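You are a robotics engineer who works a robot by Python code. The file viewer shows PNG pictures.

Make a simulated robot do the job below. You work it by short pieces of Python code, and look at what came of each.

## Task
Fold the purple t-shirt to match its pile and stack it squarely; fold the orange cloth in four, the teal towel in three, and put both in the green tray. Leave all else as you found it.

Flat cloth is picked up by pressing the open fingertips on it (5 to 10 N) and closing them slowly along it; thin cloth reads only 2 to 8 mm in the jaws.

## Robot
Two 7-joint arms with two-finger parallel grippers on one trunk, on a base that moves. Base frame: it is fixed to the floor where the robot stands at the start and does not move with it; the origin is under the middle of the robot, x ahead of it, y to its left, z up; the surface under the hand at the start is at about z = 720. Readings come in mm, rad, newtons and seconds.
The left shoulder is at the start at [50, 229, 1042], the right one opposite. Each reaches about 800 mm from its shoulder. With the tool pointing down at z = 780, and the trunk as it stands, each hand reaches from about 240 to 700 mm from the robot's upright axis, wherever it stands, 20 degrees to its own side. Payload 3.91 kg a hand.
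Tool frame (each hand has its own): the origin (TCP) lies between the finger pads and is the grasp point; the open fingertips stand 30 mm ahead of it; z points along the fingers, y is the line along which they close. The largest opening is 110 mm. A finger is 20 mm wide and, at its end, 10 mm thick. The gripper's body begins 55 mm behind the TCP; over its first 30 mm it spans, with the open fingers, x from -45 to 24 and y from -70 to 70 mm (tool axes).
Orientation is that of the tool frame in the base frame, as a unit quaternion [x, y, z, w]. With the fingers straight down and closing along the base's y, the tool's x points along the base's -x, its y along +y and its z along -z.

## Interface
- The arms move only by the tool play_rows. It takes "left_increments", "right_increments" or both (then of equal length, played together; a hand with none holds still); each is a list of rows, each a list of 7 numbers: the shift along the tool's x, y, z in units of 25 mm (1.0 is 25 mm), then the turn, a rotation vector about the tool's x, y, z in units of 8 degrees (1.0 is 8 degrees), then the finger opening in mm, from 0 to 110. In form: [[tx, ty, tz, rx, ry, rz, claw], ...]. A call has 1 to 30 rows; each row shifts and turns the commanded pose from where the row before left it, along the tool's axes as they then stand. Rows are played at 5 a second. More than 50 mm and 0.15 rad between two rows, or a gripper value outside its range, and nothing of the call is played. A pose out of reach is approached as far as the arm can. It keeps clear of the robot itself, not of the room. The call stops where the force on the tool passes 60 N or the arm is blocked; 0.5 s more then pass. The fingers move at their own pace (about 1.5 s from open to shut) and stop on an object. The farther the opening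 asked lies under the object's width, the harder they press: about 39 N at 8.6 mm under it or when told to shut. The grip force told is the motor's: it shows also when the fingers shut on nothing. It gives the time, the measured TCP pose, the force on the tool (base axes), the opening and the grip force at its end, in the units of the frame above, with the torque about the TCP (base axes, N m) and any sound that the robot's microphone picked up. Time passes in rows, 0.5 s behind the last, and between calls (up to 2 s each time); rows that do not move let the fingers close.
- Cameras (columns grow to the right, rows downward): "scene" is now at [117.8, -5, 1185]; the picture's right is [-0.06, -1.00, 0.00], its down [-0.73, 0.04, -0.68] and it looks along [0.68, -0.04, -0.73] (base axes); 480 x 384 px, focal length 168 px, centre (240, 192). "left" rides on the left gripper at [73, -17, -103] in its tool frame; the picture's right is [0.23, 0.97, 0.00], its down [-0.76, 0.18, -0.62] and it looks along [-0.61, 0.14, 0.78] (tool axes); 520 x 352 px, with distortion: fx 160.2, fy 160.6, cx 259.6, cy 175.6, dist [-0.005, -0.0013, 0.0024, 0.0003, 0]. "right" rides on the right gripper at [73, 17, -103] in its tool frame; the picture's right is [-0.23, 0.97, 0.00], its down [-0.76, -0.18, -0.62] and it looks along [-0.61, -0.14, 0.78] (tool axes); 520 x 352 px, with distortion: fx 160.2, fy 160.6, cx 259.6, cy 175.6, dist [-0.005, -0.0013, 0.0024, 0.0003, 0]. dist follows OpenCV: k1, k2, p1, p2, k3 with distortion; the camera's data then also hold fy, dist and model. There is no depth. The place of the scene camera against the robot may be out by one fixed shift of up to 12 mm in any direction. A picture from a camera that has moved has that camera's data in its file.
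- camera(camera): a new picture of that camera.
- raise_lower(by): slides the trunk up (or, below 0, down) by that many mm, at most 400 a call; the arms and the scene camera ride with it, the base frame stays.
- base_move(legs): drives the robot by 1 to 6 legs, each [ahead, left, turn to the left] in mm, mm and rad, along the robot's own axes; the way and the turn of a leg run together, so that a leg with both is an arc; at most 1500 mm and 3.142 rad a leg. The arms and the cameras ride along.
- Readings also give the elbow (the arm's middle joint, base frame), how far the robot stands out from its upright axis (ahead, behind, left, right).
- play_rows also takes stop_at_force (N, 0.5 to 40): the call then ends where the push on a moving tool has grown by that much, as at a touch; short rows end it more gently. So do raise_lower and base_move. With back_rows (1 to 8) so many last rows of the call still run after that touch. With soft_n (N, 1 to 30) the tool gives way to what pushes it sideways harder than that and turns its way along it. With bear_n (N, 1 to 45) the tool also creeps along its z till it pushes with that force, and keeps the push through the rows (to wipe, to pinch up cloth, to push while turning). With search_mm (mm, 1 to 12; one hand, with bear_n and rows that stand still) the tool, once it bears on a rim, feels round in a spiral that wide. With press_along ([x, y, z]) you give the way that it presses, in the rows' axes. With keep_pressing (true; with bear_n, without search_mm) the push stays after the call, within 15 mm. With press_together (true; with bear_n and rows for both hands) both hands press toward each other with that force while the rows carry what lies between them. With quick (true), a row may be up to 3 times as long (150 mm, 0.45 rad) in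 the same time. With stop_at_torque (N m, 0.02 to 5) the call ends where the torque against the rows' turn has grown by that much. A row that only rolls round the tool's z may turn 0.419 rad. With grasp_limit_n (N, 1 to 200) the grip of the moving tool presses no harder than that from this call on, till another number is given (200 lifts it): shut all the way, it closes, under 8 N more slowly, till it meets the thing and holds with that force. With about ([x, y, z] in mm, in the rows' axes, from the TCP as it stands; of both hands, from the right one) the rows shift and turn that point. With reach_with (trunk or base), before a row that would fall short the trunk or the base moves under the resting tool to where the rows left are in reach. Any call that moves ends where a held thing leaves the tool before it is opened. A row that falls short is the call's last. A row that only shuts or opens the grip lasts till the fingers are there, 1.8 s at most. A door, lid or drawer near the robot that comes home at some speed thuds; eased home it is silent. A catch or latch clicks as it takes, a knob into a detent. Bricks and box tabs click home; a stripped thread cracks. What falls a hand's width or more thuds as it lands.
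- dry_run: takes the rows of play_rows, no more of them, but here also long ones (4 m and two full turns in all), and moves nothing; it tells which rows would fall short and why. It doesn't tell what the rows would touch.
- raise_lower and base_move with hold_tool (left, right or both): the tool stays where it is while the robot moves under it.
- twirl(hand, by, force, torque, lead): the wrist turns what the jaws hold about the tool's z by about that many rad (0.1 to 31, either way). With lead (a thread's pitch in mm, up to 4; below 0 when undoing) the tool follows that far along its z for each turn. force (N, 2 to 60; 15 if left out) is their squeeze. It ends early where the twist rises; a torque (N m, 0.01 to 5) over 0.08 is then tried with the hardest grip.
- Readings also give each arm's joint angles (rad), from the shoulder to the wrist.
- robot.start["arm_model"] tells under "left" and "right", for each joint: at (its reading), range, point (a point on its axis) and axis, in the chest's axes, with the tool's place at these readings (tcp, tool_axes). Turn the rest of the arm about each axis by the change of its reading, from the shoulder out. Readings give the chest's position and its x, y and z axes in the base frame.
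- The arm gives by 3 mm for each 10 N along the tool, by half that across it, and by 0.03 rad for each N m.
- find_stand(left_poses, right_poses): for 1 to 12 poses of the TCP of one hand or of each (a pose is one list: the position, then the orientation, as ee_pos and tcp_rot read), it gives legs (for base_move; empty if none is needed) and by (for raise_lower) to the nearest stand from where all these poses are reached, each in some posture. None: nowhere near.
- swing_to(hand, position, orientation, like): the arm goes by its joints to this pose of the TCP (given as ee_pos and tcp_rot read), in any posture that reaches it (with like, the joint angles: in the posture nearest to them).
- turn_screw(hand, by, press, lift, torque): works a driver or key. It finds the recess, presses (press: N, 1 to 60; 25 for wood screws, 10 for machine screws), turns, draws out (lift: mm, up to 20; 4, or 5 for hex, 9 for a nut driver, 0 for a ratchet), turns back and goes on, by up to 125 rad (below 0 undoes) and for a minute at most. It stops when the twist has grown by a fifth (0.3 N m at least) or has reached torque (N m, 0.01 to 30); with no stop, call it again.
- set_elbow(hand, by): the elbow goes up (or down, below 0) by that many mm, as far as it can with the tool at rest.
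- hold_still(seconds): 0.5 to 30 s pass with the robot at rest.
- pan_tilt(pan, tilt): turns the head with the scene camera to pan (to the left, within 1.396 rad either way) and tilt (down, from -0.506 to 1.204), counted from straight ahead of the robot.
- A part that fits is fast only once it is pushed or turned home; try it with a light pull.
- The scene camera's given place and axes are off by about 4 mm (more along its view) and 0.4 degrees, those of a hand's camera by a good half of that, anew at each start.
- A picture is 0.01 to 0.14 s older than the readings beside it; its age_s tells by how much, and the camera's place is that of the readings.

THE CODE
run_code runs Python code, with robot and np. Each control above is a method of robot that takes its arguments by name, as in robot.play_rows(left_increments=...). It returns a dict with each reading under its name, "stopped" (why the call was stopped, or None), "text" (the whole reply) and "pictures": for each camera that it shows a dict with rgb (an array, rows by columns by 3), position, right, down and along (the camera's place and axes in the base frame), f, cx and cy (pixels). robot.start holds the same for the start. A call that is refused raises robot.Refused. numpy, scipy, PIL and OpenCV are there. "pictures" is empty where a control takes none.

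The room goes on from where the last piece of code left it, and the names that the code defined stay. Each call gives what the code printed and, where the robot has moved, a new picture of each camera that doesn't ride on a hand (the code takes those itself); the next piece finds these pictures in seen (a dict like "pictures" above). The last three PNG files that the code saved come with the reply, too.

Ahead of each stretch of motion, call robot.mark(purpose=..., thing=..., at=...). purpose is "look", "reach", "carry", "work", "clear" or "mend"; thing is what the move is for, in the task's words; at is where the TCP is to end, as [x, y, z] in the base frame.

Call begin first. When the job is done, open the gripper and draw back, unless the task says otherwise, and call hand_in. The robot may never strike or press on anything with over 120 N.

Request:
begin()

```text
The code runs in /workdir/runs/start0.
clock: 0.0
left_ee_pos: [450.6, 224.2, 959.5]
left_tcp_rot: [-0.002, 1.0, 0.001, 0.001]
left_contact_force: [0.0, 0.0, 0.0]
left_wrist_torque: [0.0, 0.0, 0.0]
left_grip_width: 110.0
left_grip_force: 0.2
left_joint angles: [1.866, 0.86, -1.613, 1.784, 1.796, -1.707, 0.937]
left_elbow: [258.0, 450.9, 1104.9]
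right_ee_pos: [334.7, -109.4, 899.9]
right_tcp_rot: [-0.001, 1.0, 0.001, -0.001]
right_contact_force: [0.0, 0.0, 0.0]
right_wrist_torque: [0.0, 0.0, 0.0]
right_grip_width: 110.0
right_grip_force: 0.0
right_joint angles: [1.607, 0.674, -1.435, 2.199, -1.452, 1.681, -1.607]
right_elbow: [304.9, -407.0, 1053.9]
trunk travel left (down, up): [-262.0, 241.0]
robot x, y, heading: [-1.2, 1.1, -0.001]
stands out: [500.0, 300.0, 510.0, 470.0]
chest position: [0.0, 0.0, 1042.4]
chest axes: [[1.0, 0.0, 0.0], [0.0, 1.0, 0.0], [0.0, 0.0, 1.0]]
head pan, tilt: [-0.056, 0.822]
at 0 s; pictures: scene
```

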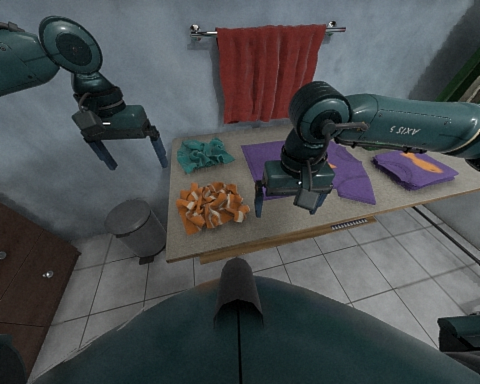

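```python
import numpy as np, cv2
from PIL import Image
print(robot.start.keys())
for k,v in robot.start.items():
    if k not in ('pictures','text','arm_model'): print(k,v)
print(robot.start['arm_model'])
def save(p,name,s=3,crop=None):
    im=Image.fromarray(p['rgb'])
    if crop: im=im.crop(crop)
    im=im.resize((int(im.width*s),int(im.height*s)),Image.LANCZOS)
    im.save(name)
P={}
for c in ['scene','left','right']:
    r=robot.camera(camera=c)
    P[c]=r['pictures'][c]
    print({k:v for k,v in P[c].items() if k!='rgb'})
    save(P[c],c+'.png',3 if c=='scene' else 2.5)
```

```text
dict_keys(['stopped', 'text', 'clock', 'left_ee_pos', 'left_tcp_rot', 'left_contact_force', 'left_wrist_torque', 'left_grip_width', 'left_grip_force', 'left_joint angles', 'left_elbow', 'right_ee_pos', 'right_tcp_rot', 'right_contact_force', 'right_wrist_torque', 'right_grip_width', 'right_grip_force', 'right_joint angles', 'right_elbow', 'trunk travel left (down, up)', 'robot x, y, heading', 'stands out', 'chest position', 'chest axes', 'head pan, tilt', 'pictures', 'arm_model'])
stopped None
clock 0.0
left_ee_pos [450.6, 224.2, 959.5]
left_tcp_rot [-0.002, 1.0, 0.001, 0.001]
left_contact_force [0.0, 0.0, 0.0]
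left_wrist_torque [0.0, 0.0, 0.0]
left_grip_width 110.0
left_grip_force 0.2
left_joint angles [1.866, 0.86, -1.613, 1.784, 1.796, -1.707, 0.937]
left_elbow [258.0, 450.9, 1104.9]
right_ee_pos [334.7, -109.4, 899.9]
right_tcp_rot [-0.001, 1.0, 0.001, -0.001]
right_contact_force [0.0, 0.0, 0.0]
right_wrist_torque [0.0, 0.0, 0.0]
right_grip_width 110.0
right_grip_force 0.0
right_joint angles [1.607, 0.674, -1.435, 2.199, -1.452, 1.681, -1.607]
right_elbow [304.9, -407.0, 1053.9]
trunk travel left (down, up) [-262.0, 241.0]
robot x, y, heading [-1.2, 1.1, -0.001]
stands out [500.0, 300.0, 510.0, 470.0]
chest position [0.0, 0.0, 1042.4]
chest axes [[1.0, 0.0, 0.0], [0.0, 1.0, 0.0], [0.0, 0.0, 1.0]]
head pan, tilt [-0.056, 0.822]
{'left': {'at': [1.86523, 0.86027, -1.61303, 1.78285, 1.79542, -1.70658, 0.93811], 'range': [[-1.15192, 2.96706], [-0.40143, 2.56563], [-2.56563, 2.56563], [0.03491, 2.51327], [-2.86234, 2.86234], [-2.00713, 2.00713], [-3.00197, 3.00197]], 'point': [[50.0, 164.6, 0.0], [50.0, 229.0, 0.0], [108.0, 299.5, 17.6], [258.2, 451.0, 62.3], [330.1, 386.6, 79.7], [450.3, 224.0, 107.4], [450.4, 224.1, 52.4]], 'axis': [[0.0, -1.0, 0.0], [-0.2902, 0.0, 0.957], [-0.6242, -0.758, -0.1893], [0.2593, 0.0275, -0.9654], [-0.5891, 0.7966, -0.1356], [-0.8039, -0.5948, -0.0021], [-0.0018, -0.0011, 1.0]], 'slides': [False, False, False, False, False, False, False], 'tcp': [450.6, 224.2, -82.6], 'tool_axes': [[-1.0, -0.0043, -0.0018], [-0.0043, 1.0, 0.0011], [0.0018, 0.0011, -1.0]]}, 'right': {'at': [1.60727, 0.67282, -1.43466, 2.19981, -1.45194, 1.67988, -1.60797], 'range': [[-1.15192, 2.96706], [-0.40143, 2.56563], [-2.56563, 2.56563], [0.03491, 2.51327], [-2.86234, 2.86234], [-2.00713, 2.00713], [-3.00197, 3.00197]], 'point': [[50.0, -164.6, 0.0], [50.0, -229.0, 0.0], [122.7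, -287.0, 2.6], [304.5, -406.7, 12.0], [327.7, -312.3, 25.0], [334.9, -109.7, 47.6], [334.8, -109.6, -7.4]], 'axis': [[0.0, -1.0, 0.0], [0.0364, 0.0, -0.9993], [0.7815, -0.6232, 0.0285], [-0.1206, -0.1061, 0.987], [0.0351, 0.9932, 0.1111], [-0.9994, 0.0352, 0.0018], [-0.0017, 0.0022, -1.0]], 'slides': [False, False, False, False, False, False, False], 'tcp': [334.6, -109.3, -142.4], 'tool_axes': [[-1.0, -0.002, 0.0017], [-0.002, 1.0, 0.0022], [-0.0017, 0.0022, -1.0]]}}
{'position': array([ 117.8,   -5. , 1185. ]), 'right': array([-0.0563, -0.9984,  0.    ]), 'down': array([-0.7311,  0.0412, -0.681 ]), 'along': array([ 0.6799, -0.0383, -0.7323]), 'f': 167.9, 'cx': 240.0, 'cy': 192.0, 'age_s': 0.083}
{'position': array([ 377.4,  206.9, 1062.4]), 'right': array([-2.307e-01,  9.731e-01,  5.000e-04]), 'down': array([0.7607, 0.18  , 0.6236]), 'along': array([ 0.6067,  0.1443, -0.7817]), 'f': 160.2, 'cx': 259.6, 'cy': 175.6, 'fy': 160.6, 'dist': array([-0.005 , -0.0013,  0.0024,  0.0003,  0.    ]), 'model': 'radial', 'age_s': 0.094}
{'position': array([ 262.8,  -93.2, 1003.1]), 'right': array([0.2261, 0.9741, 0.001 ]), 'down': array([ 0.7636, -0.1778,  0.6207]), 'along': array([ 0.6049, -0.1395, -0.784 ]), 'f': 160.2, 'cx': 259.6, 'cy': 175.6, 'fy': 160.6, 'dist': array([-0.005 , -0.0013,  0.0024,  0.0003,  0.    ]), 'model': 'radial', 'age_s': 0.075}
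at 0 s; pictures: scene.png, left.png, right.png
```

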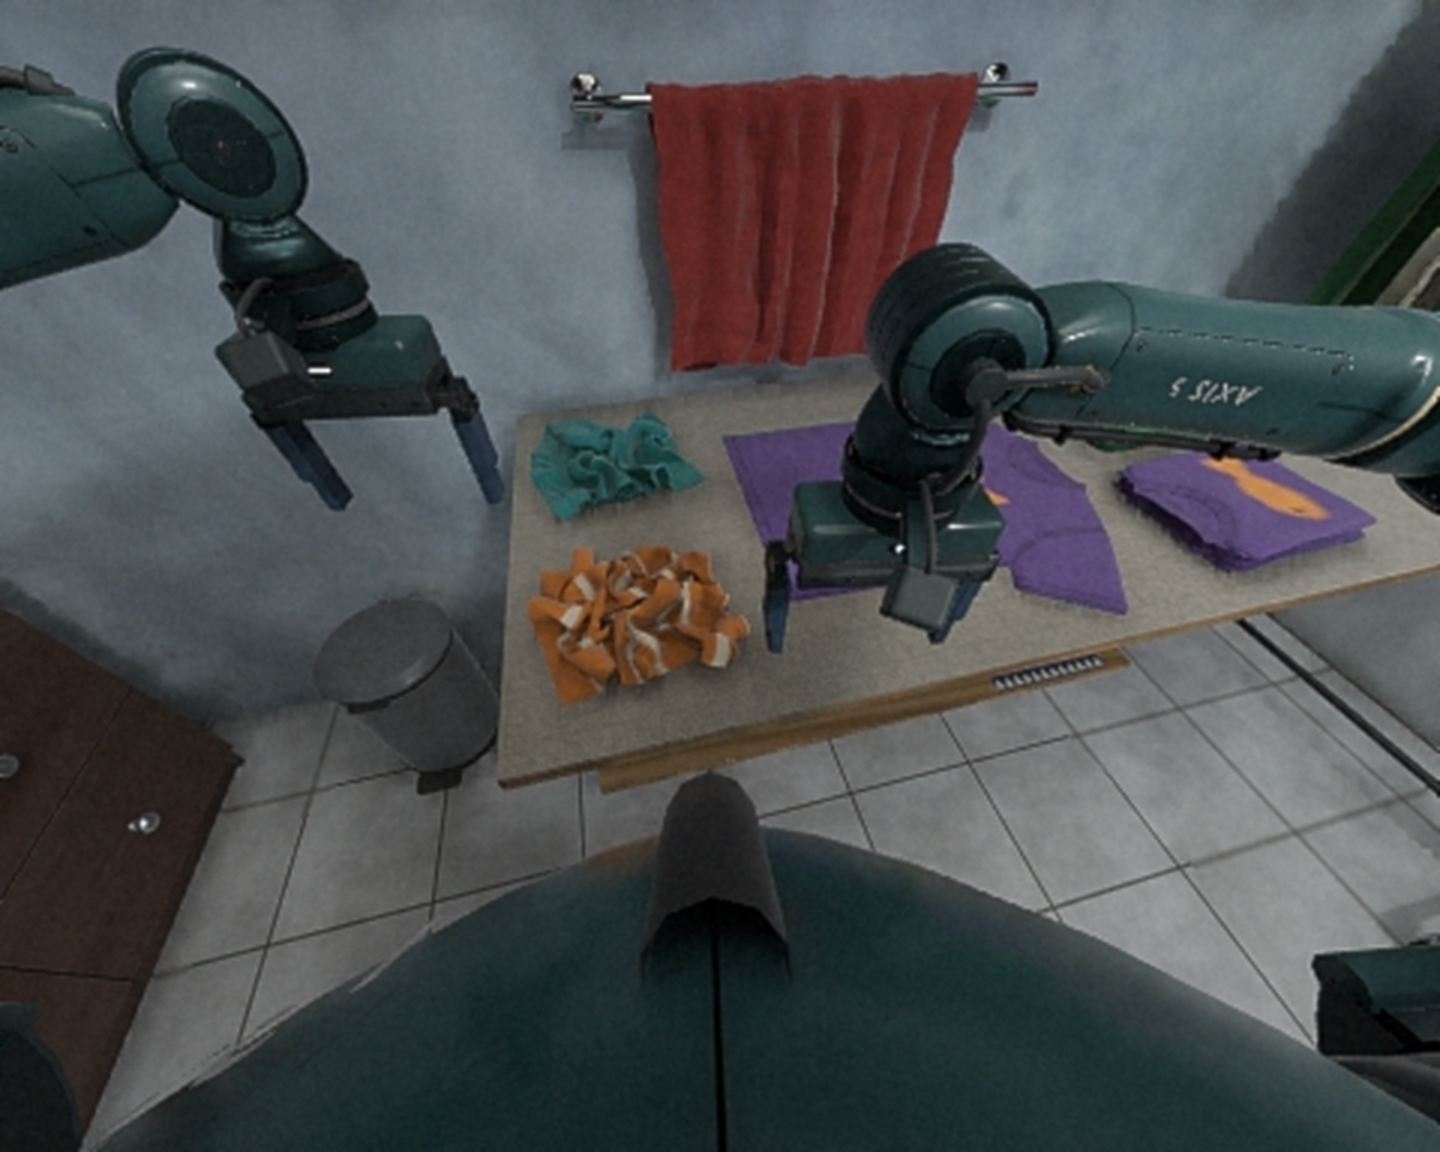

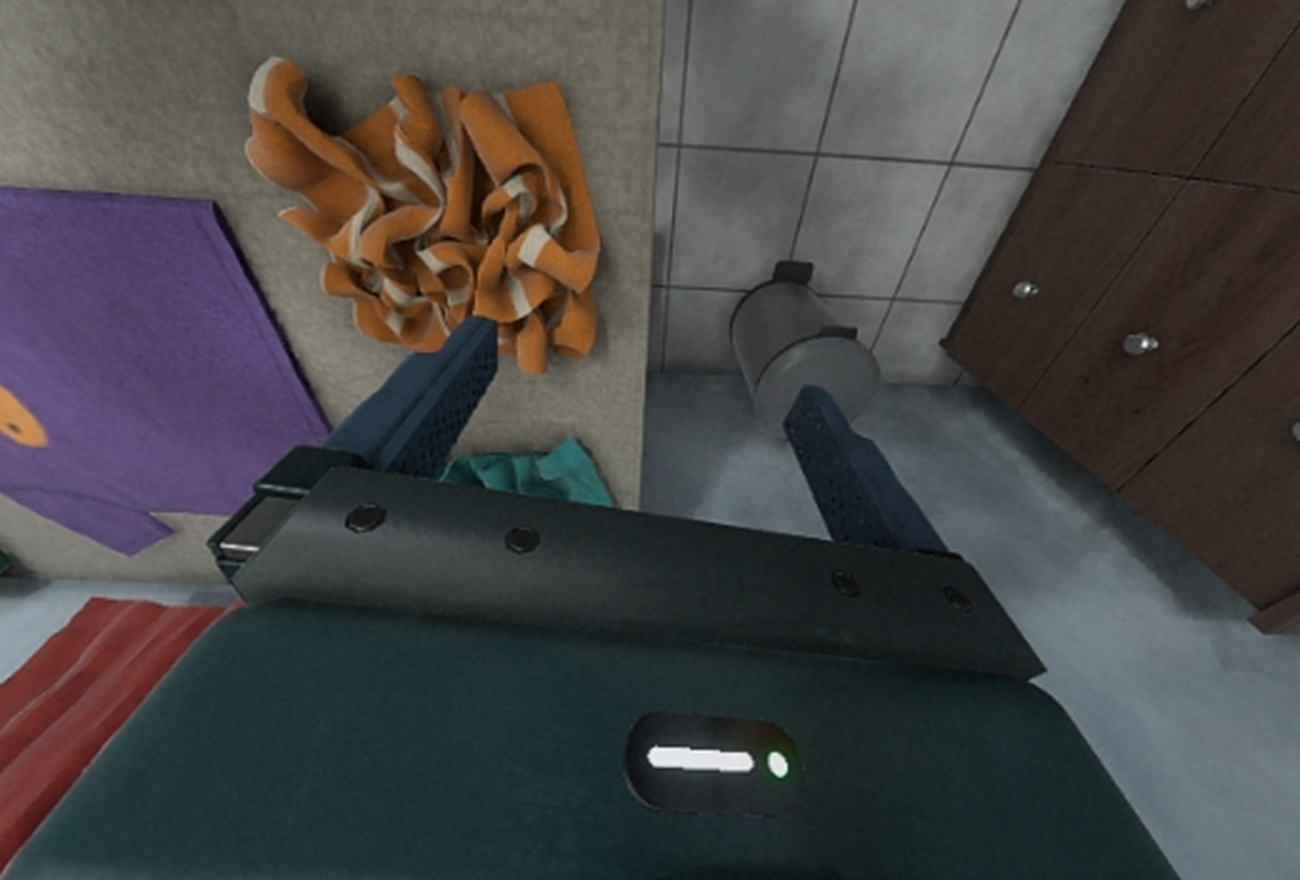

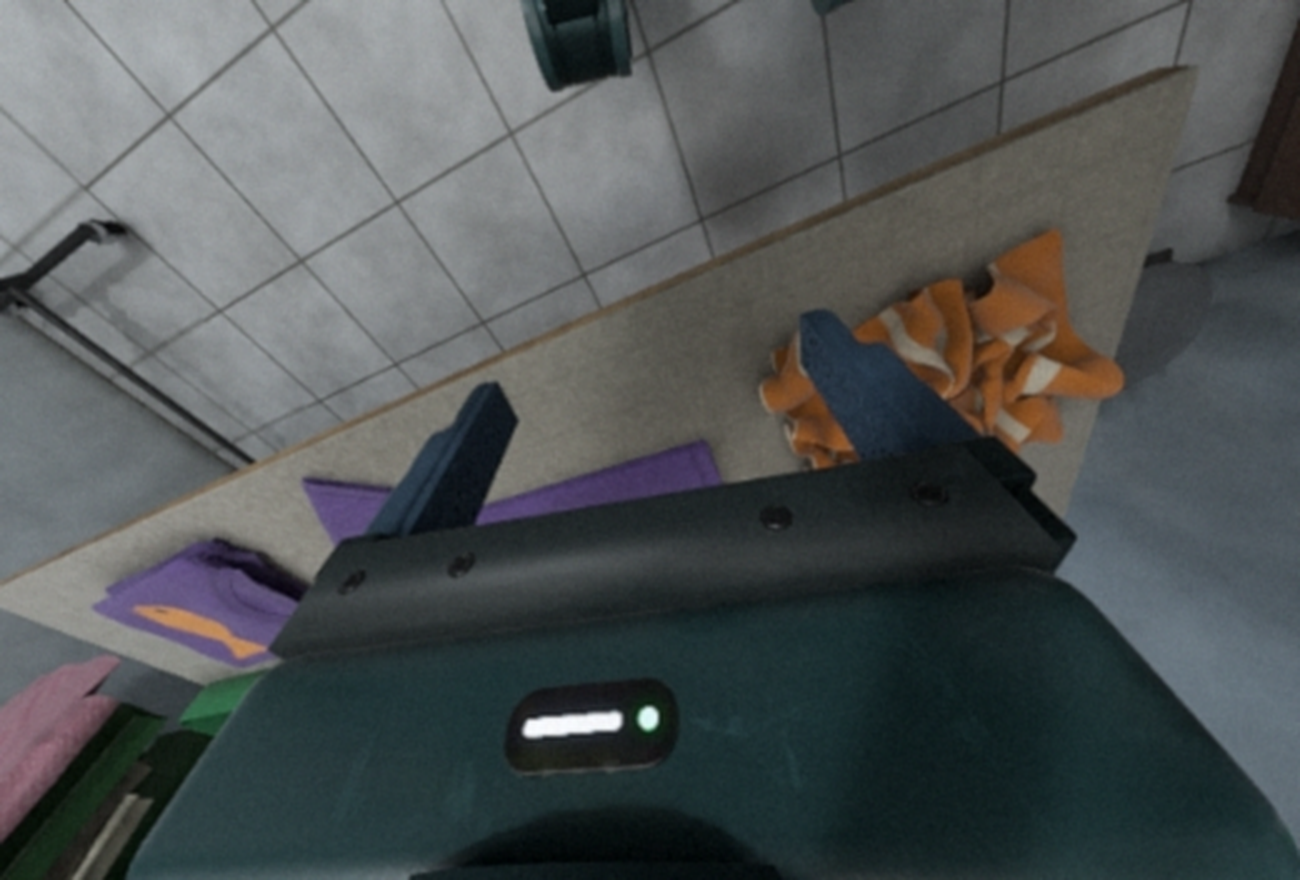

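```python
from PIL import ImageDraw
from scipy.spatial.transform import Rotation as Rot
def proj(p,X):
    X=np.asarray(X,float); d=X-p['position']
    x=d@p['right']; y=d@p['down']; z=d@p['along']
    z=np.where(z<1e-3,1e-3,z)
    a=x/z;b=y/z
    if 'dist' in p and p['dist'] is not None:
        k1,k2,p1,p2,k3=p['dist']; r2=a*a+b*b
        rr=np.minimum(r2,6)
        f=1+k1*rr+k2*rr*rr
        a,b=a*f+2*p1*a*b+p2*(r2+2*a*a), b*f+p1*(r2+2*b*b)+2*p2*a*b
    return np.stack([p['cx']+p['f']*a,p['cy']+p.get('fy',p['f'])*b],-1)
def ray(p,u,v):
    if 'dist' in p and p['dist'] is not None:
        K=np.array([[p['f'],0,p['cx']],[0,p.get('fy',p['f']),p['cy']],[0,0,1]])
        a,b=cv2.undistortPoints(np.array([[[u,v]]],float),K,np.array(p['dist']))[0,0]
    else: a=(u-p['cx'])/p['f']; b=(v-p['cy'])/p['f']
    return p['right']*a+p['down']*b+p['along']
def bp(p,u,v,z=720):
    d=ray(p,u,v); t=(z-p['position'][2])/d[2]; return p['position']+t*d
def top(p,name=None,xr=(250,950),yr=(-1100,300),z=720,s=1.0,grid=100,marks=None):
    # picture: up=+x, left=+y
    H=int((xr[1]-xr[0])*s);W=int((yr[1]-yr[0])*s)
    xs=xr[1]-(np.arange(H)+.5)/s; ys=yr[1]-(np.arange(W)+.5)/s
    X=np.stack([np.repeat(xs[:,None],W,1),np.repeat(ys[None],H,0),np.full((H,W),z)],-1)
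    uv=proj(p,X).astype(np.float32)-0.5
    img=cv2.remap(p['rgb'],uv[...,0],uv[...,1],cv2.INTER_CUBIC)
    if name is None: return img
    im=Image.fromarray(img); d=ImageDraw.Draw(im,'RGBA')
    if grid:
        for x in np.arange(np.ceil(xr[0]/grid)*grid,xr[1],grid):
            r=(xr[1]-x)*s; d.line([(0,r),(W,r)],fill=(255,255,255,70)); d.text((2,r+1),str(int(x)),fill=(255,255,0))
        for y in np.arange(np.ceil(yr[0]/grid)*grid,yr[1],grid):
            c=(yr[1]-y)*s; d.line([(c,0),(c,H)],fill=(255,255,255,70)); d.text((c+2,2),str(int(y)),fill=(255,255,0))
    for m in (marks or []):
        c=(yr[1]-m[1])*s; r=(xr[1]-m[0])*s
        d.ellipse([c-3,r-3,c+3,r+3],outline=(255,0,0))
    im.save(name); return img
top(P['scene'],'t1.png',yr=(-1300,300),xr=(200,1000));top(P['left'],'t2.png',yr=(-700,300),xr=(200,1000),s=1.4);top(P['right'],'t3.png',yr=(-1300,300),xr=(200,1000))
```

```text
at 0 s; pictures: t1.png, t2.png, t3.png
```

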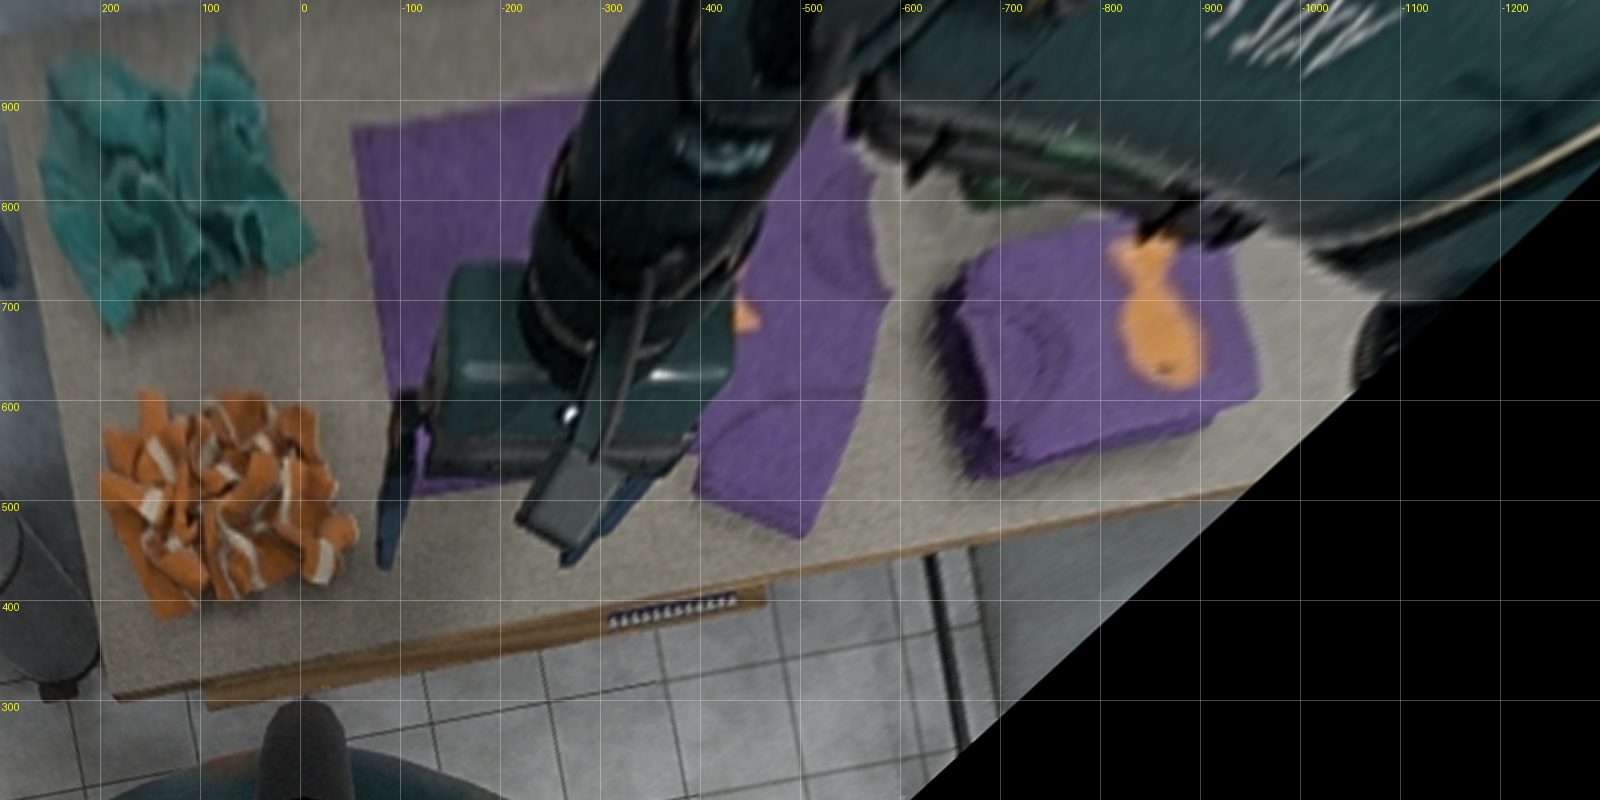

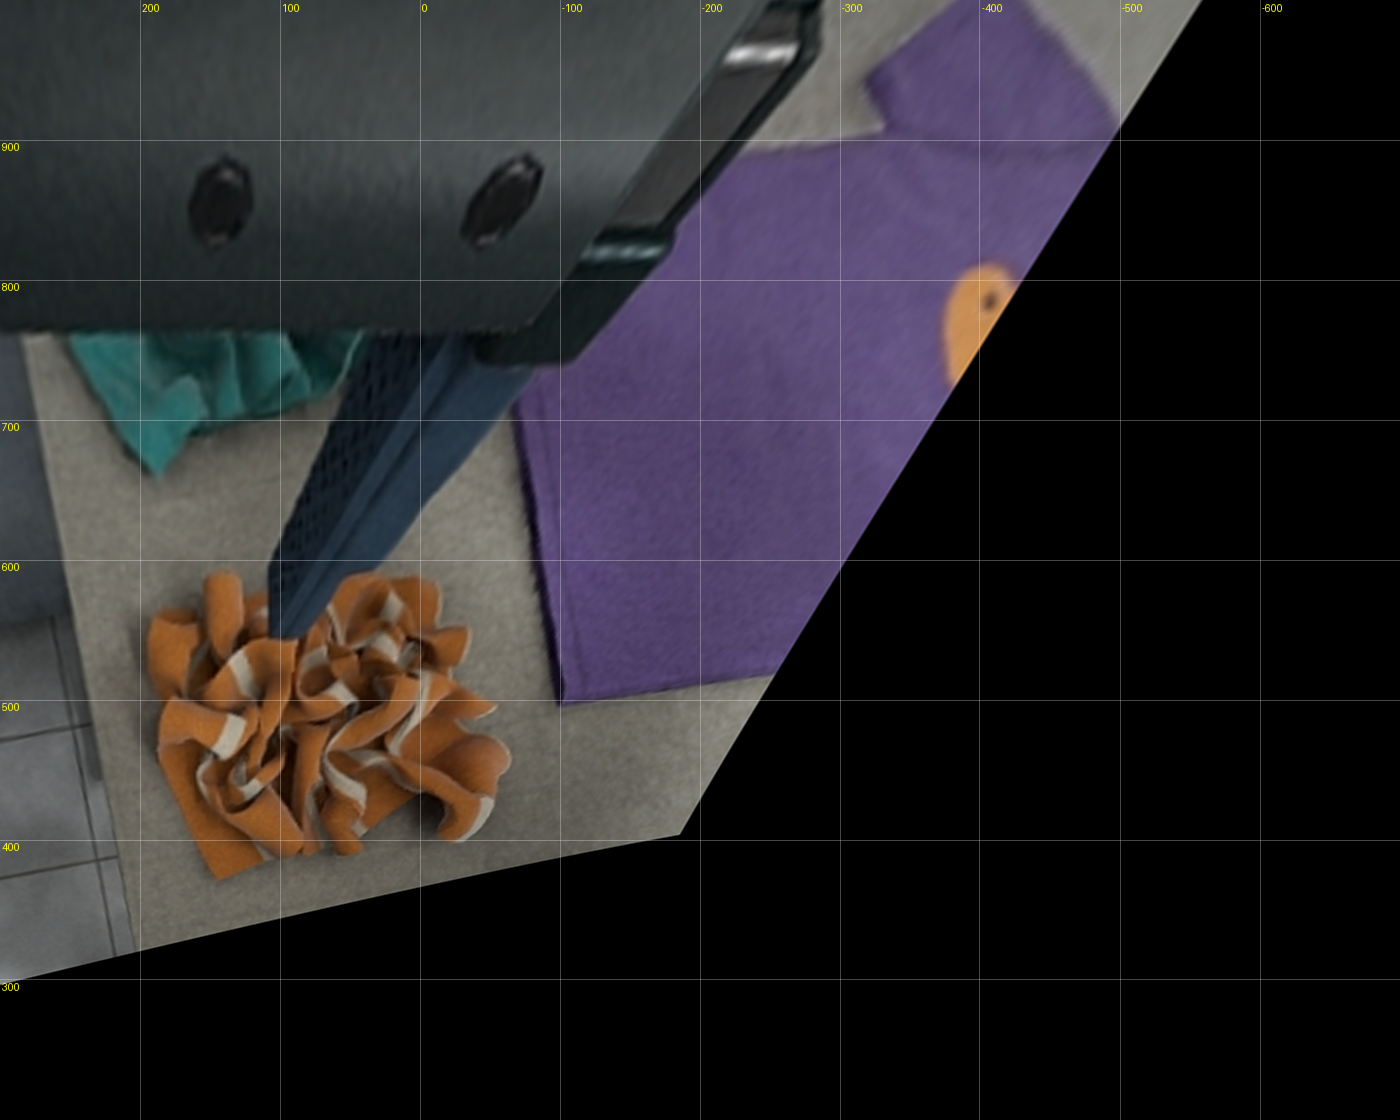

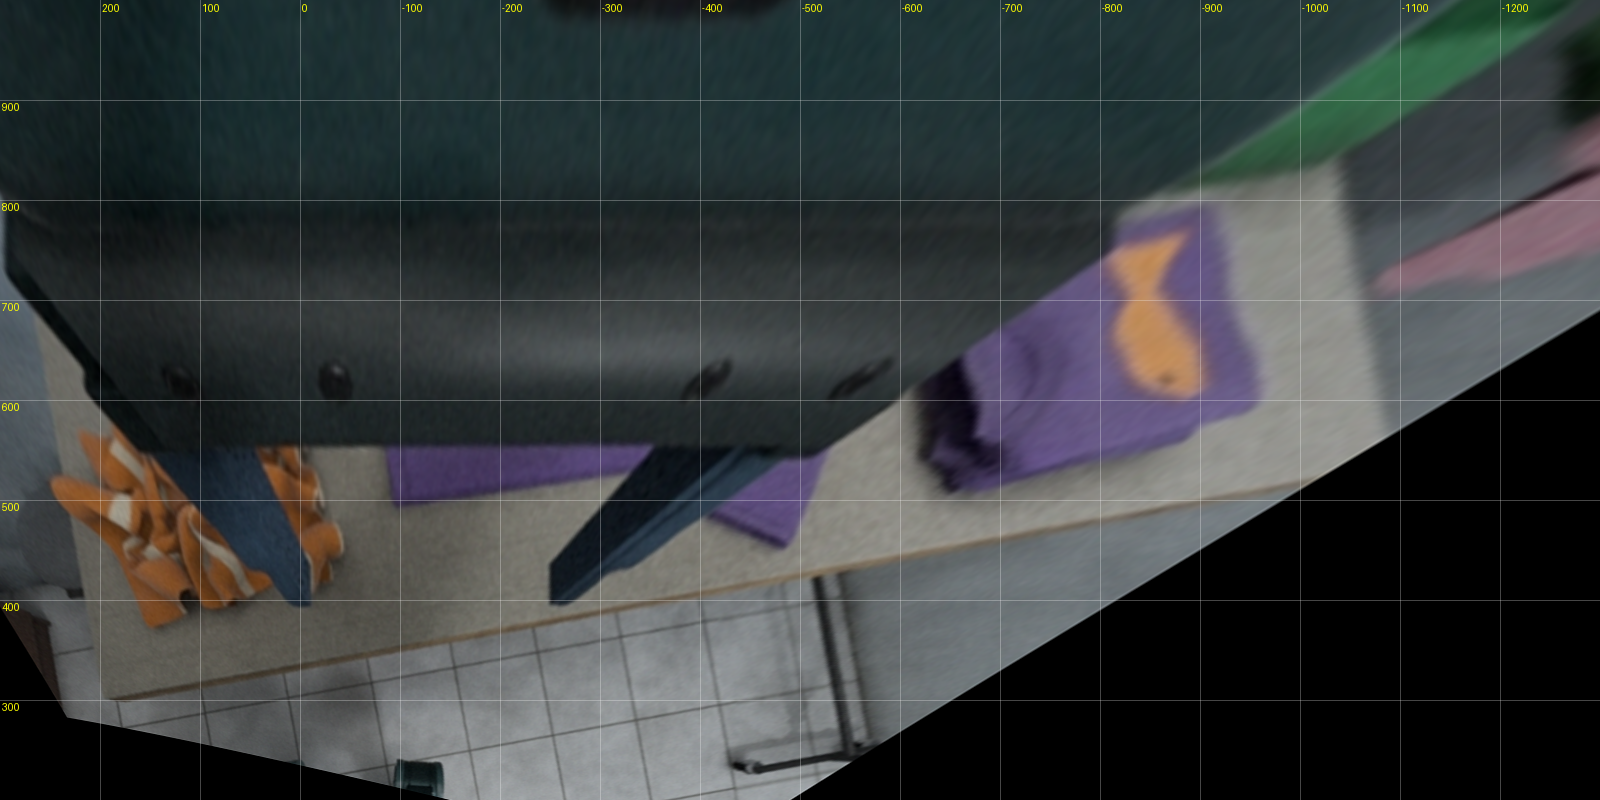

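```python
pr=P['right'];ps=P['scene'];pl=P['left']
e=[bp(pr,u/2.5,v/2.5) for u,v in [(1196,69),(1000,146),(600,318),(300,450),(5,586)]]
e=np.array(e);print(e.round(1))
k=np.polyfit(e[:,1],e[:,0],1);print(k,np.arctan(-k[0]))
e=np.array([bp(ps,u/3,v/3) for u,v in [(499,780),(800,712),(1120,638),(1436,566)]]);print(e.round(1))
k=np.polyfit(e[:,1],e[:,0],1);print(k,np.arctan(-k[0]))
e=np.array([bp(pl,u/2.5,v/2.5) for u,v in [(663,5),(652,250),(640,500)]]);print(e.round(1))
k=np.polyfit(e[:,0],e[:,1],1);print(k,np.arctan(k[0]))
print(bp(ps,518/3,416/3), bp(pl,100/2.5,580/2.5))
save(ps,'a.png',6,(330,120,480,230))
save(pr,'b.png',6,(0,180,160,300))
```

```text
[[  302.4   194.8   720. ]
 [  317.2   101.7   720. ]
 [  363.7  -153.    720. ]
 [  419.8  -460.4   720. ]
 [  523.6 -1013.3   720. ]]
[-1.83734987e-01  3.36459750e+02] 0.18170833942086811
[[ 306.2  187.1  720. ]
 [ 358.2  -99.3  720. ]
 [ 428.4 -475.7  720. ]
 [ 515.3 -948.4  720. ]]
[-1.84384928e-01  3.40422170e+02] 0.18233698304335502
[[322.1 202.4 720. ]
 [455.4 228.  720. ]
 [739.9 281.5 720. ]]
[  0.18921083 141.61820599] 0.18700016110669945
[960.15871376 309.52074246 720.        ] [1104.07852841 -490.5739108   720.        ]
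at 0 s; pictures: a.png, b.png
```

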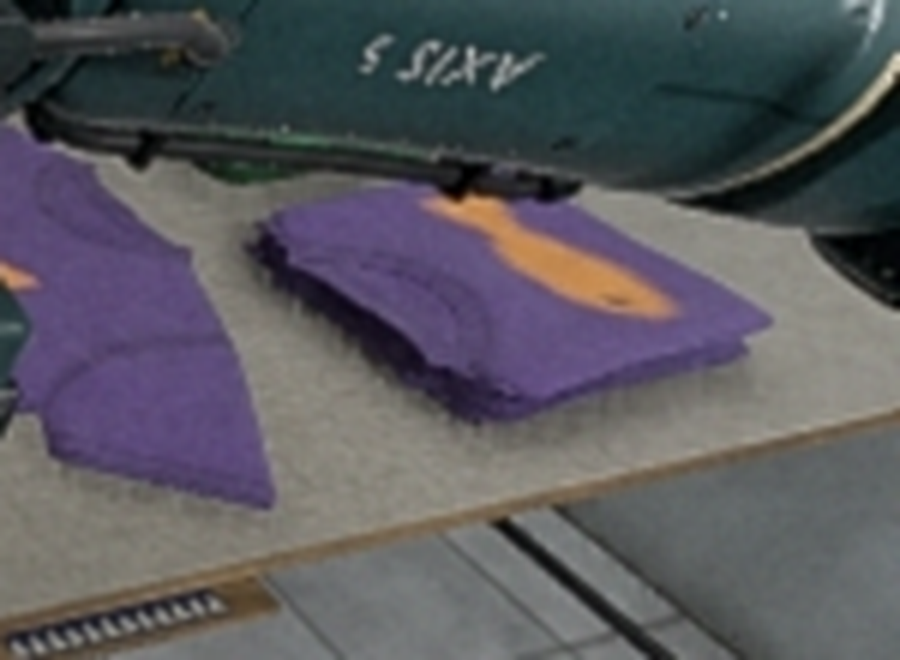

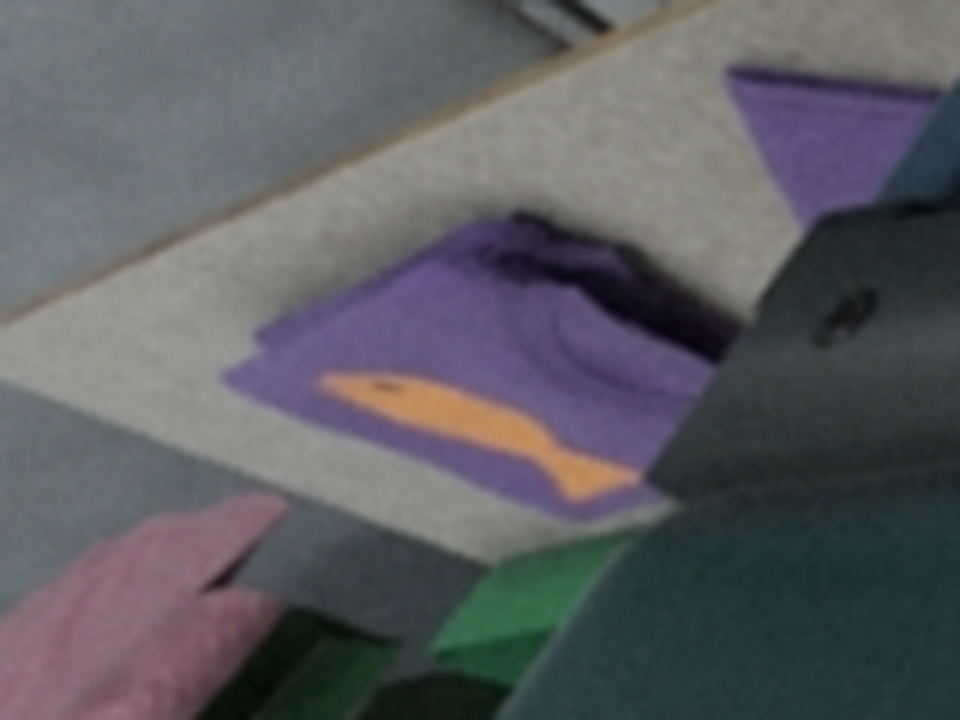

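```python
TH=0.182
RT=Rot.from_euler('z',TH)      # table frame -> base frame
def t2b(v): return RT.apply(np.asarray(v,float))
def b2t(v): return RT.inv().apply(np.asarray(v,float))
S=dict(robot.start)
def upd(r):
    for k,v in r.items():
        if k not in('pictures','text'): S[k]=v
    if r.get('stopped'): print('STOPPED:',r['stopped'])
    return r
def camT(p):
    q=dict(p)
    for k in('position','right','down','along'): q[k]=b2t(p[k])
    return q
def shot(c):
    r=robot.camera(camera=c); P[c]=camT(r['pictures'][c]); return P[c]
def pose(h): return b2t(S[h+'_ee_pos']), RT.inv()*Rot.from_quat(S[h+'_tcp_rot'])
def base():
    x,y,t=S['robot x, y, heading']; p=b2t([x,y,0]); return np.array([p[0],p[1],t-TH])
def drive(x,y,t=0.0,**kw):
    b=base(); d=np.array([x-b[0],y-b[1]]); c,s=np.cos(b[2]),np.sin(b[2])
    d=np.array([c*d[0]+s*d[1],-s*d[0]+c*d[1]]); dt=t-b[2]
    if abs(dt)>1e-3:   # arc: undo the turning of the way
        h=dt/2; c,s=np.cos(h),np.sin(h); d=np.array([c*d[0]+s*d[1],-s*d[0]+c*d[1]])*(h/np.sin(h))
    return upd(robot.base_move(legs=[[float(d[0]),float(d[1]),float(dt)]],**kw))
def mark(purpose,thing,at): robot.mark(purpose=purpose,thing=thing,at=[float(v) for v in t2b(at)])
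def status():
    for h in('left','right'):
        p,R=pose(h); print(h,p.round(1),'z',R.apply([0,0,1]).round(2),'y',R.apply([0,1,0]).round(2),'F',b2t(S[h+'_contact_force']).round(1),'w',S[h+'_grip_width'],'gf',S[h+'_grip_force'],'q',np.round(S[h+'_joint angles'],2))
    print('base',base().round(3),'chest',S['chest position'],'clock',S['clock'])
P0={c:camT(P[c]) for c in P}
mark('reach','purple t-shirt',[425,-610,900])
r=drive(85,-500,0)
print(r['text']); status()
shot('scene');save(P['scene'],'scene.png')
top(P['scene'],'t1.png',xr=(250,1100),yr=(-1250,200))
```

```text
clock: 4.8
left_ee_pos: [577.7, -179.9, 959.6]
left_tcp_rot: [-0.091, 0.996, 0.001, 0.001]
left_contact_force: [0.0, 0.3, 0.0]
left_wrist_torque: [-0.04, 0.01, -0.01]
left_grip_width: 110.0
left_grip_force: 0.1
left_joint angles: [1.866, 0.86, -1.613, 1.784, 1.796, -1.707, 0.939]
left_elbow: [347.9, 9.1, 1105.2]
right_ee_pos: [522.2, -528.6, 900.1]
right_tcp_rot: [-0.089, 0.996, 0.001, -0.001]
right_contact_force: [0.0, -0.2, -0.4]
right_wrist_torque: [0.02, -0.01, 0.0]
right_grip_width: 110.0
right_grip_force: 0.0
right_joint angles: [1.607, 0.674, -1.435, 2.199, -1.452, 1.679, -1.607]
right_elbow: [545.0, -826.8, 1054.1]
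trunk travel left (down, up): [-262.0, 241.0]
robot x, y, heading: [174.2, -478.2, 0.175]
stands out: [500.0, 300.0, 510.0, 470.0]
chest position: [173.7, -479.9, 1042.2]
chest axes: [[0.9844, 0.176, -0.0001], [-0.176, 0.9844, -0.0003], [0.0, 0.0003, 1.0]]
head pan, tilt: [-0.056, 0.822]
left [ 535.6 -281.5  959.6] z [ 0.  0. -1.] y [-0.  1.  0.] F [0.1 0.3 0. ] w 110.0 gf 0.1 q [ 1.87  0.86 -1.61  1.78  1.8  -1.71  0.94]
right [ 417.9 -614.4  900.1] z [-0.  0. -1.] y [0. 1. 0.] F [-0.  -0.2 -0.4] w 110.0 gf 0.0 q [ 1.61  0.67 -1.44  2.2  -1.45  1.68 -1.61]
base [ 8.47700e+01 -5.01832e+02 -7.00000e-03] chest [173.7, -479.9, 1042.2] clock 4.8
at 5 s; pictures: scene, scene.png, t1.png
```

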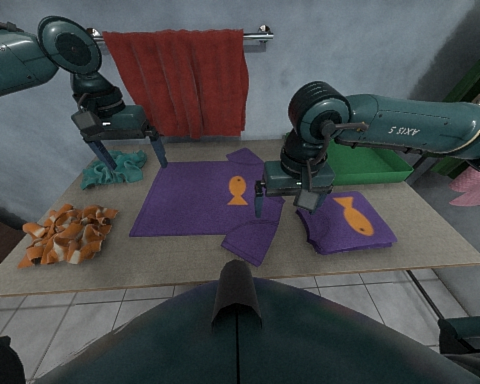

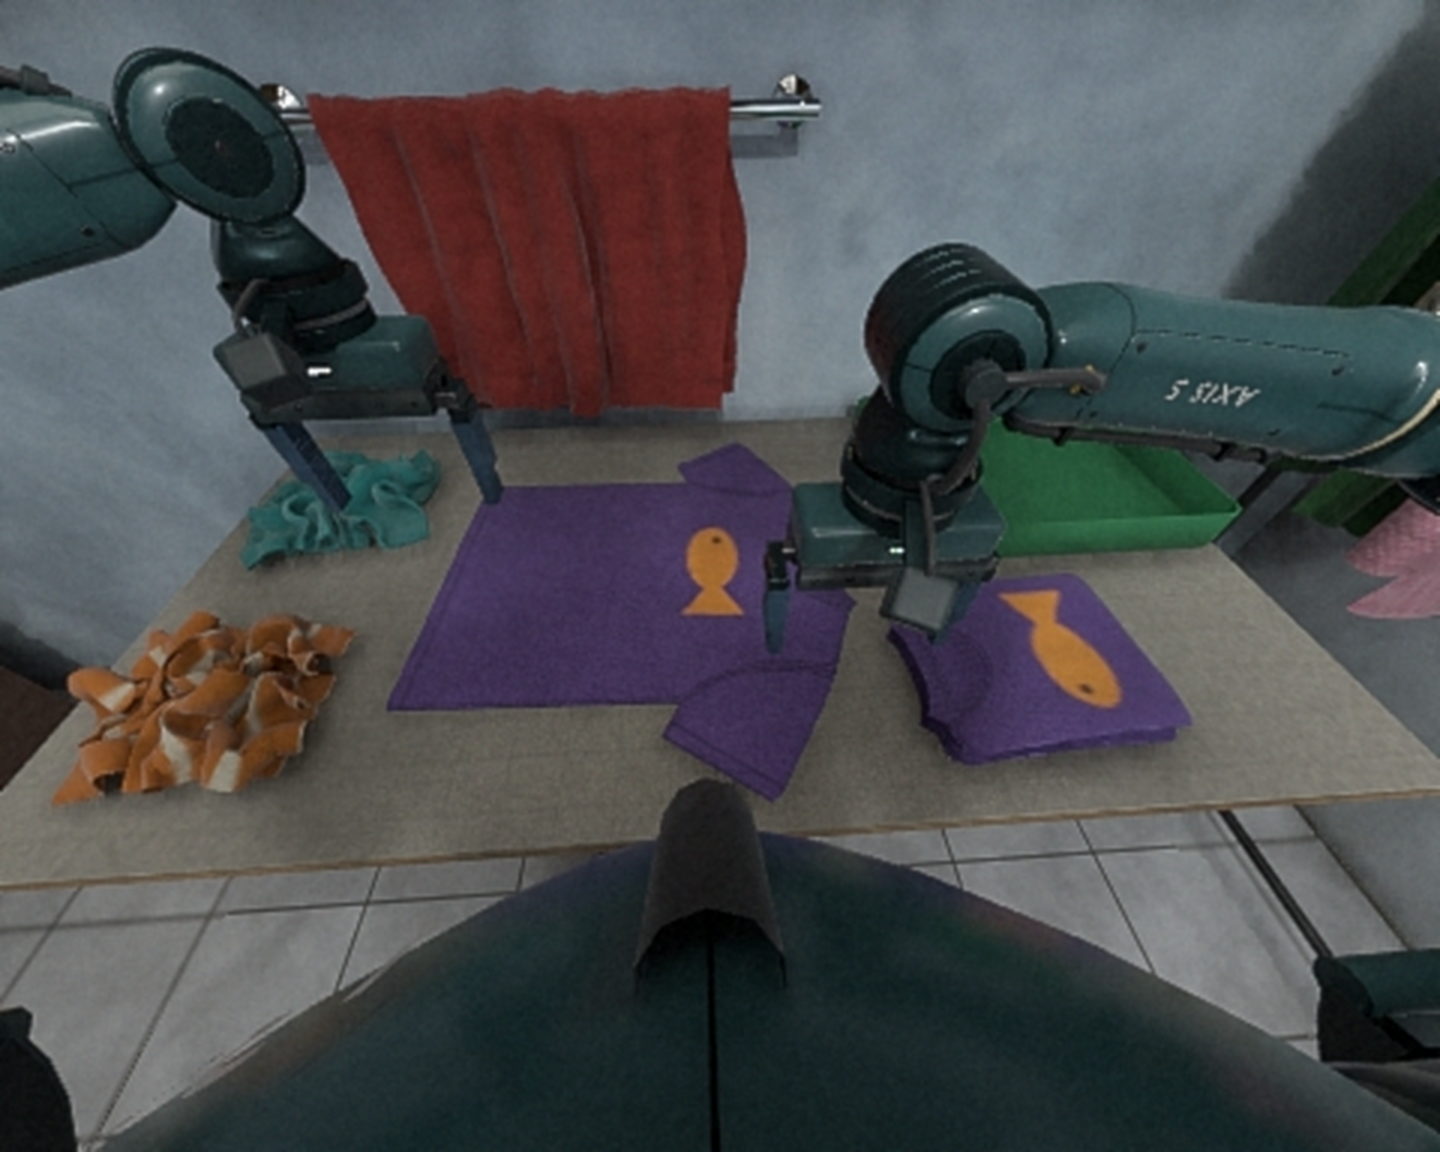

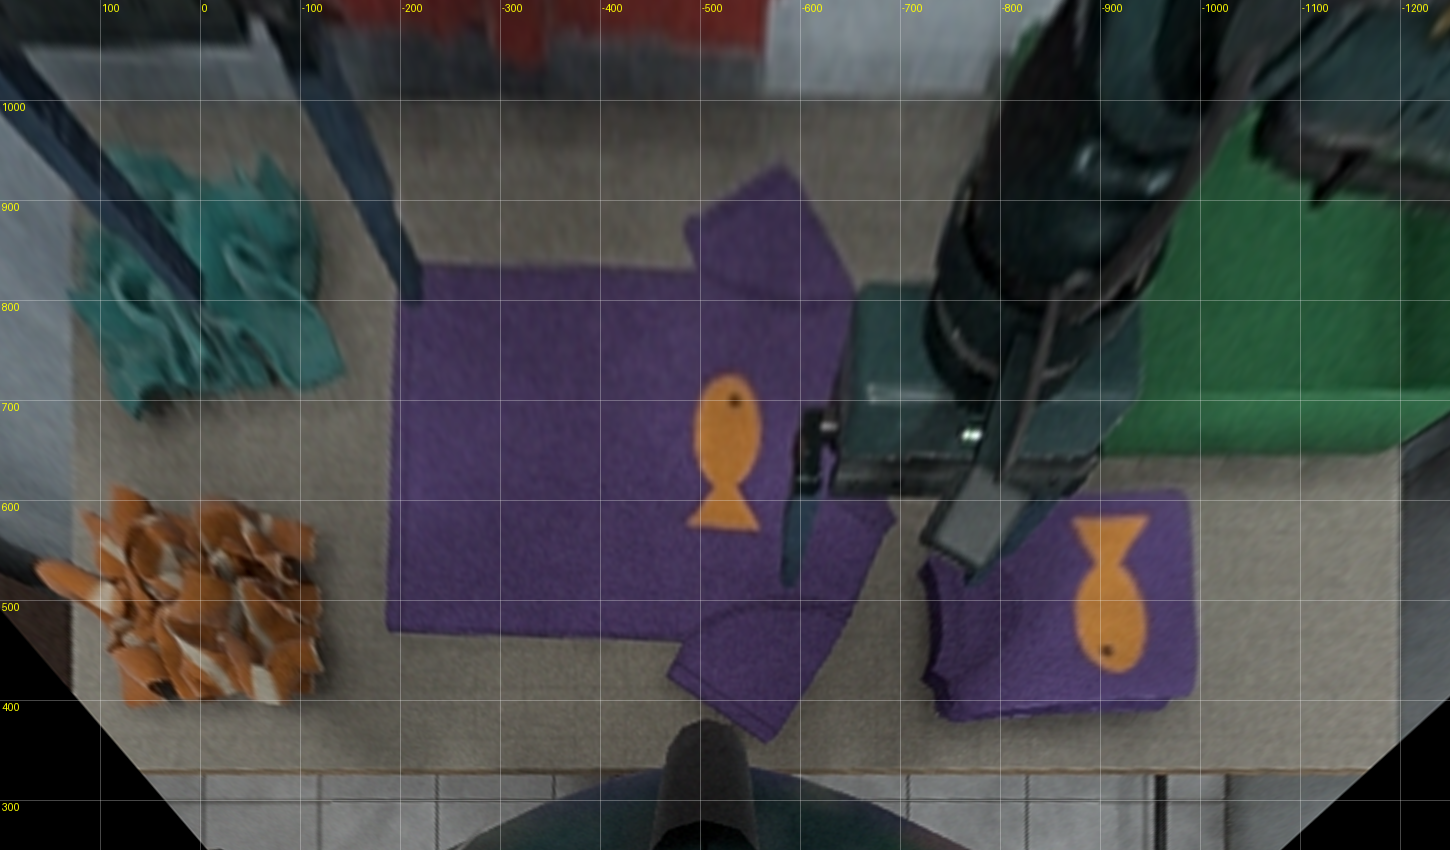

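```python
shot('left');shot('right')
P1=dict(P)
def tri(obs):
    A=np.zeros((3,3));b=np.zeros(3)
    for p,u,v in obs:
        d=ray(p,u,v);d/=np.linalg.norm(d);M=np.eye(3)-np.outer(d,d);A+=M;b+=M@p['position']
    X=np.linalg.solve(A,b)
    return X.round(1),[ (proj(p,X)-[u,v]).round(1).tolist() for p,u,v in obs]
print('rail mount R',tri([(P0['scene'],995/3,75/3),(P['scene'],793/3,90/3)]))
print('rail end R',tri([(P0['scene'],1037/3,89/3),(P['scene'],820/3,107/3)]))
print('towel top L',tri([(P0['scene'],650/3,85/3),(P['scene'],308/3,97/3)]))
print('towel bottom',tri([(P0['scene'],800/3,364/3),(P['scene'],590/3,416/3)]))
save(P['left'],'left.png',2.5);save(P['right'],'right.png',2.5)
save(P['scene'],'a.png',8,(280,170,420,270))
```

```text
rail mount R (array([ 999.9, -642.1, 1143.6]), [[-0.2, 0.7], [0.1, -0.9]])
rail end R (array([ 925.2, -660.1, 1133.7]), [[-0.1, 0.5], [0.1, -0.6]])
towel top L (array([ 921.5, -139.1, 1143.6]), [[0.0, 0.6], [-0.3, -0.7]])
towel bottom (array([ 900.1, -357.2,  801.4]), [[0.1, 0.9], [-0.2, -1.0]])
at 5 s; pictures: left.png, right.png, a.png
```

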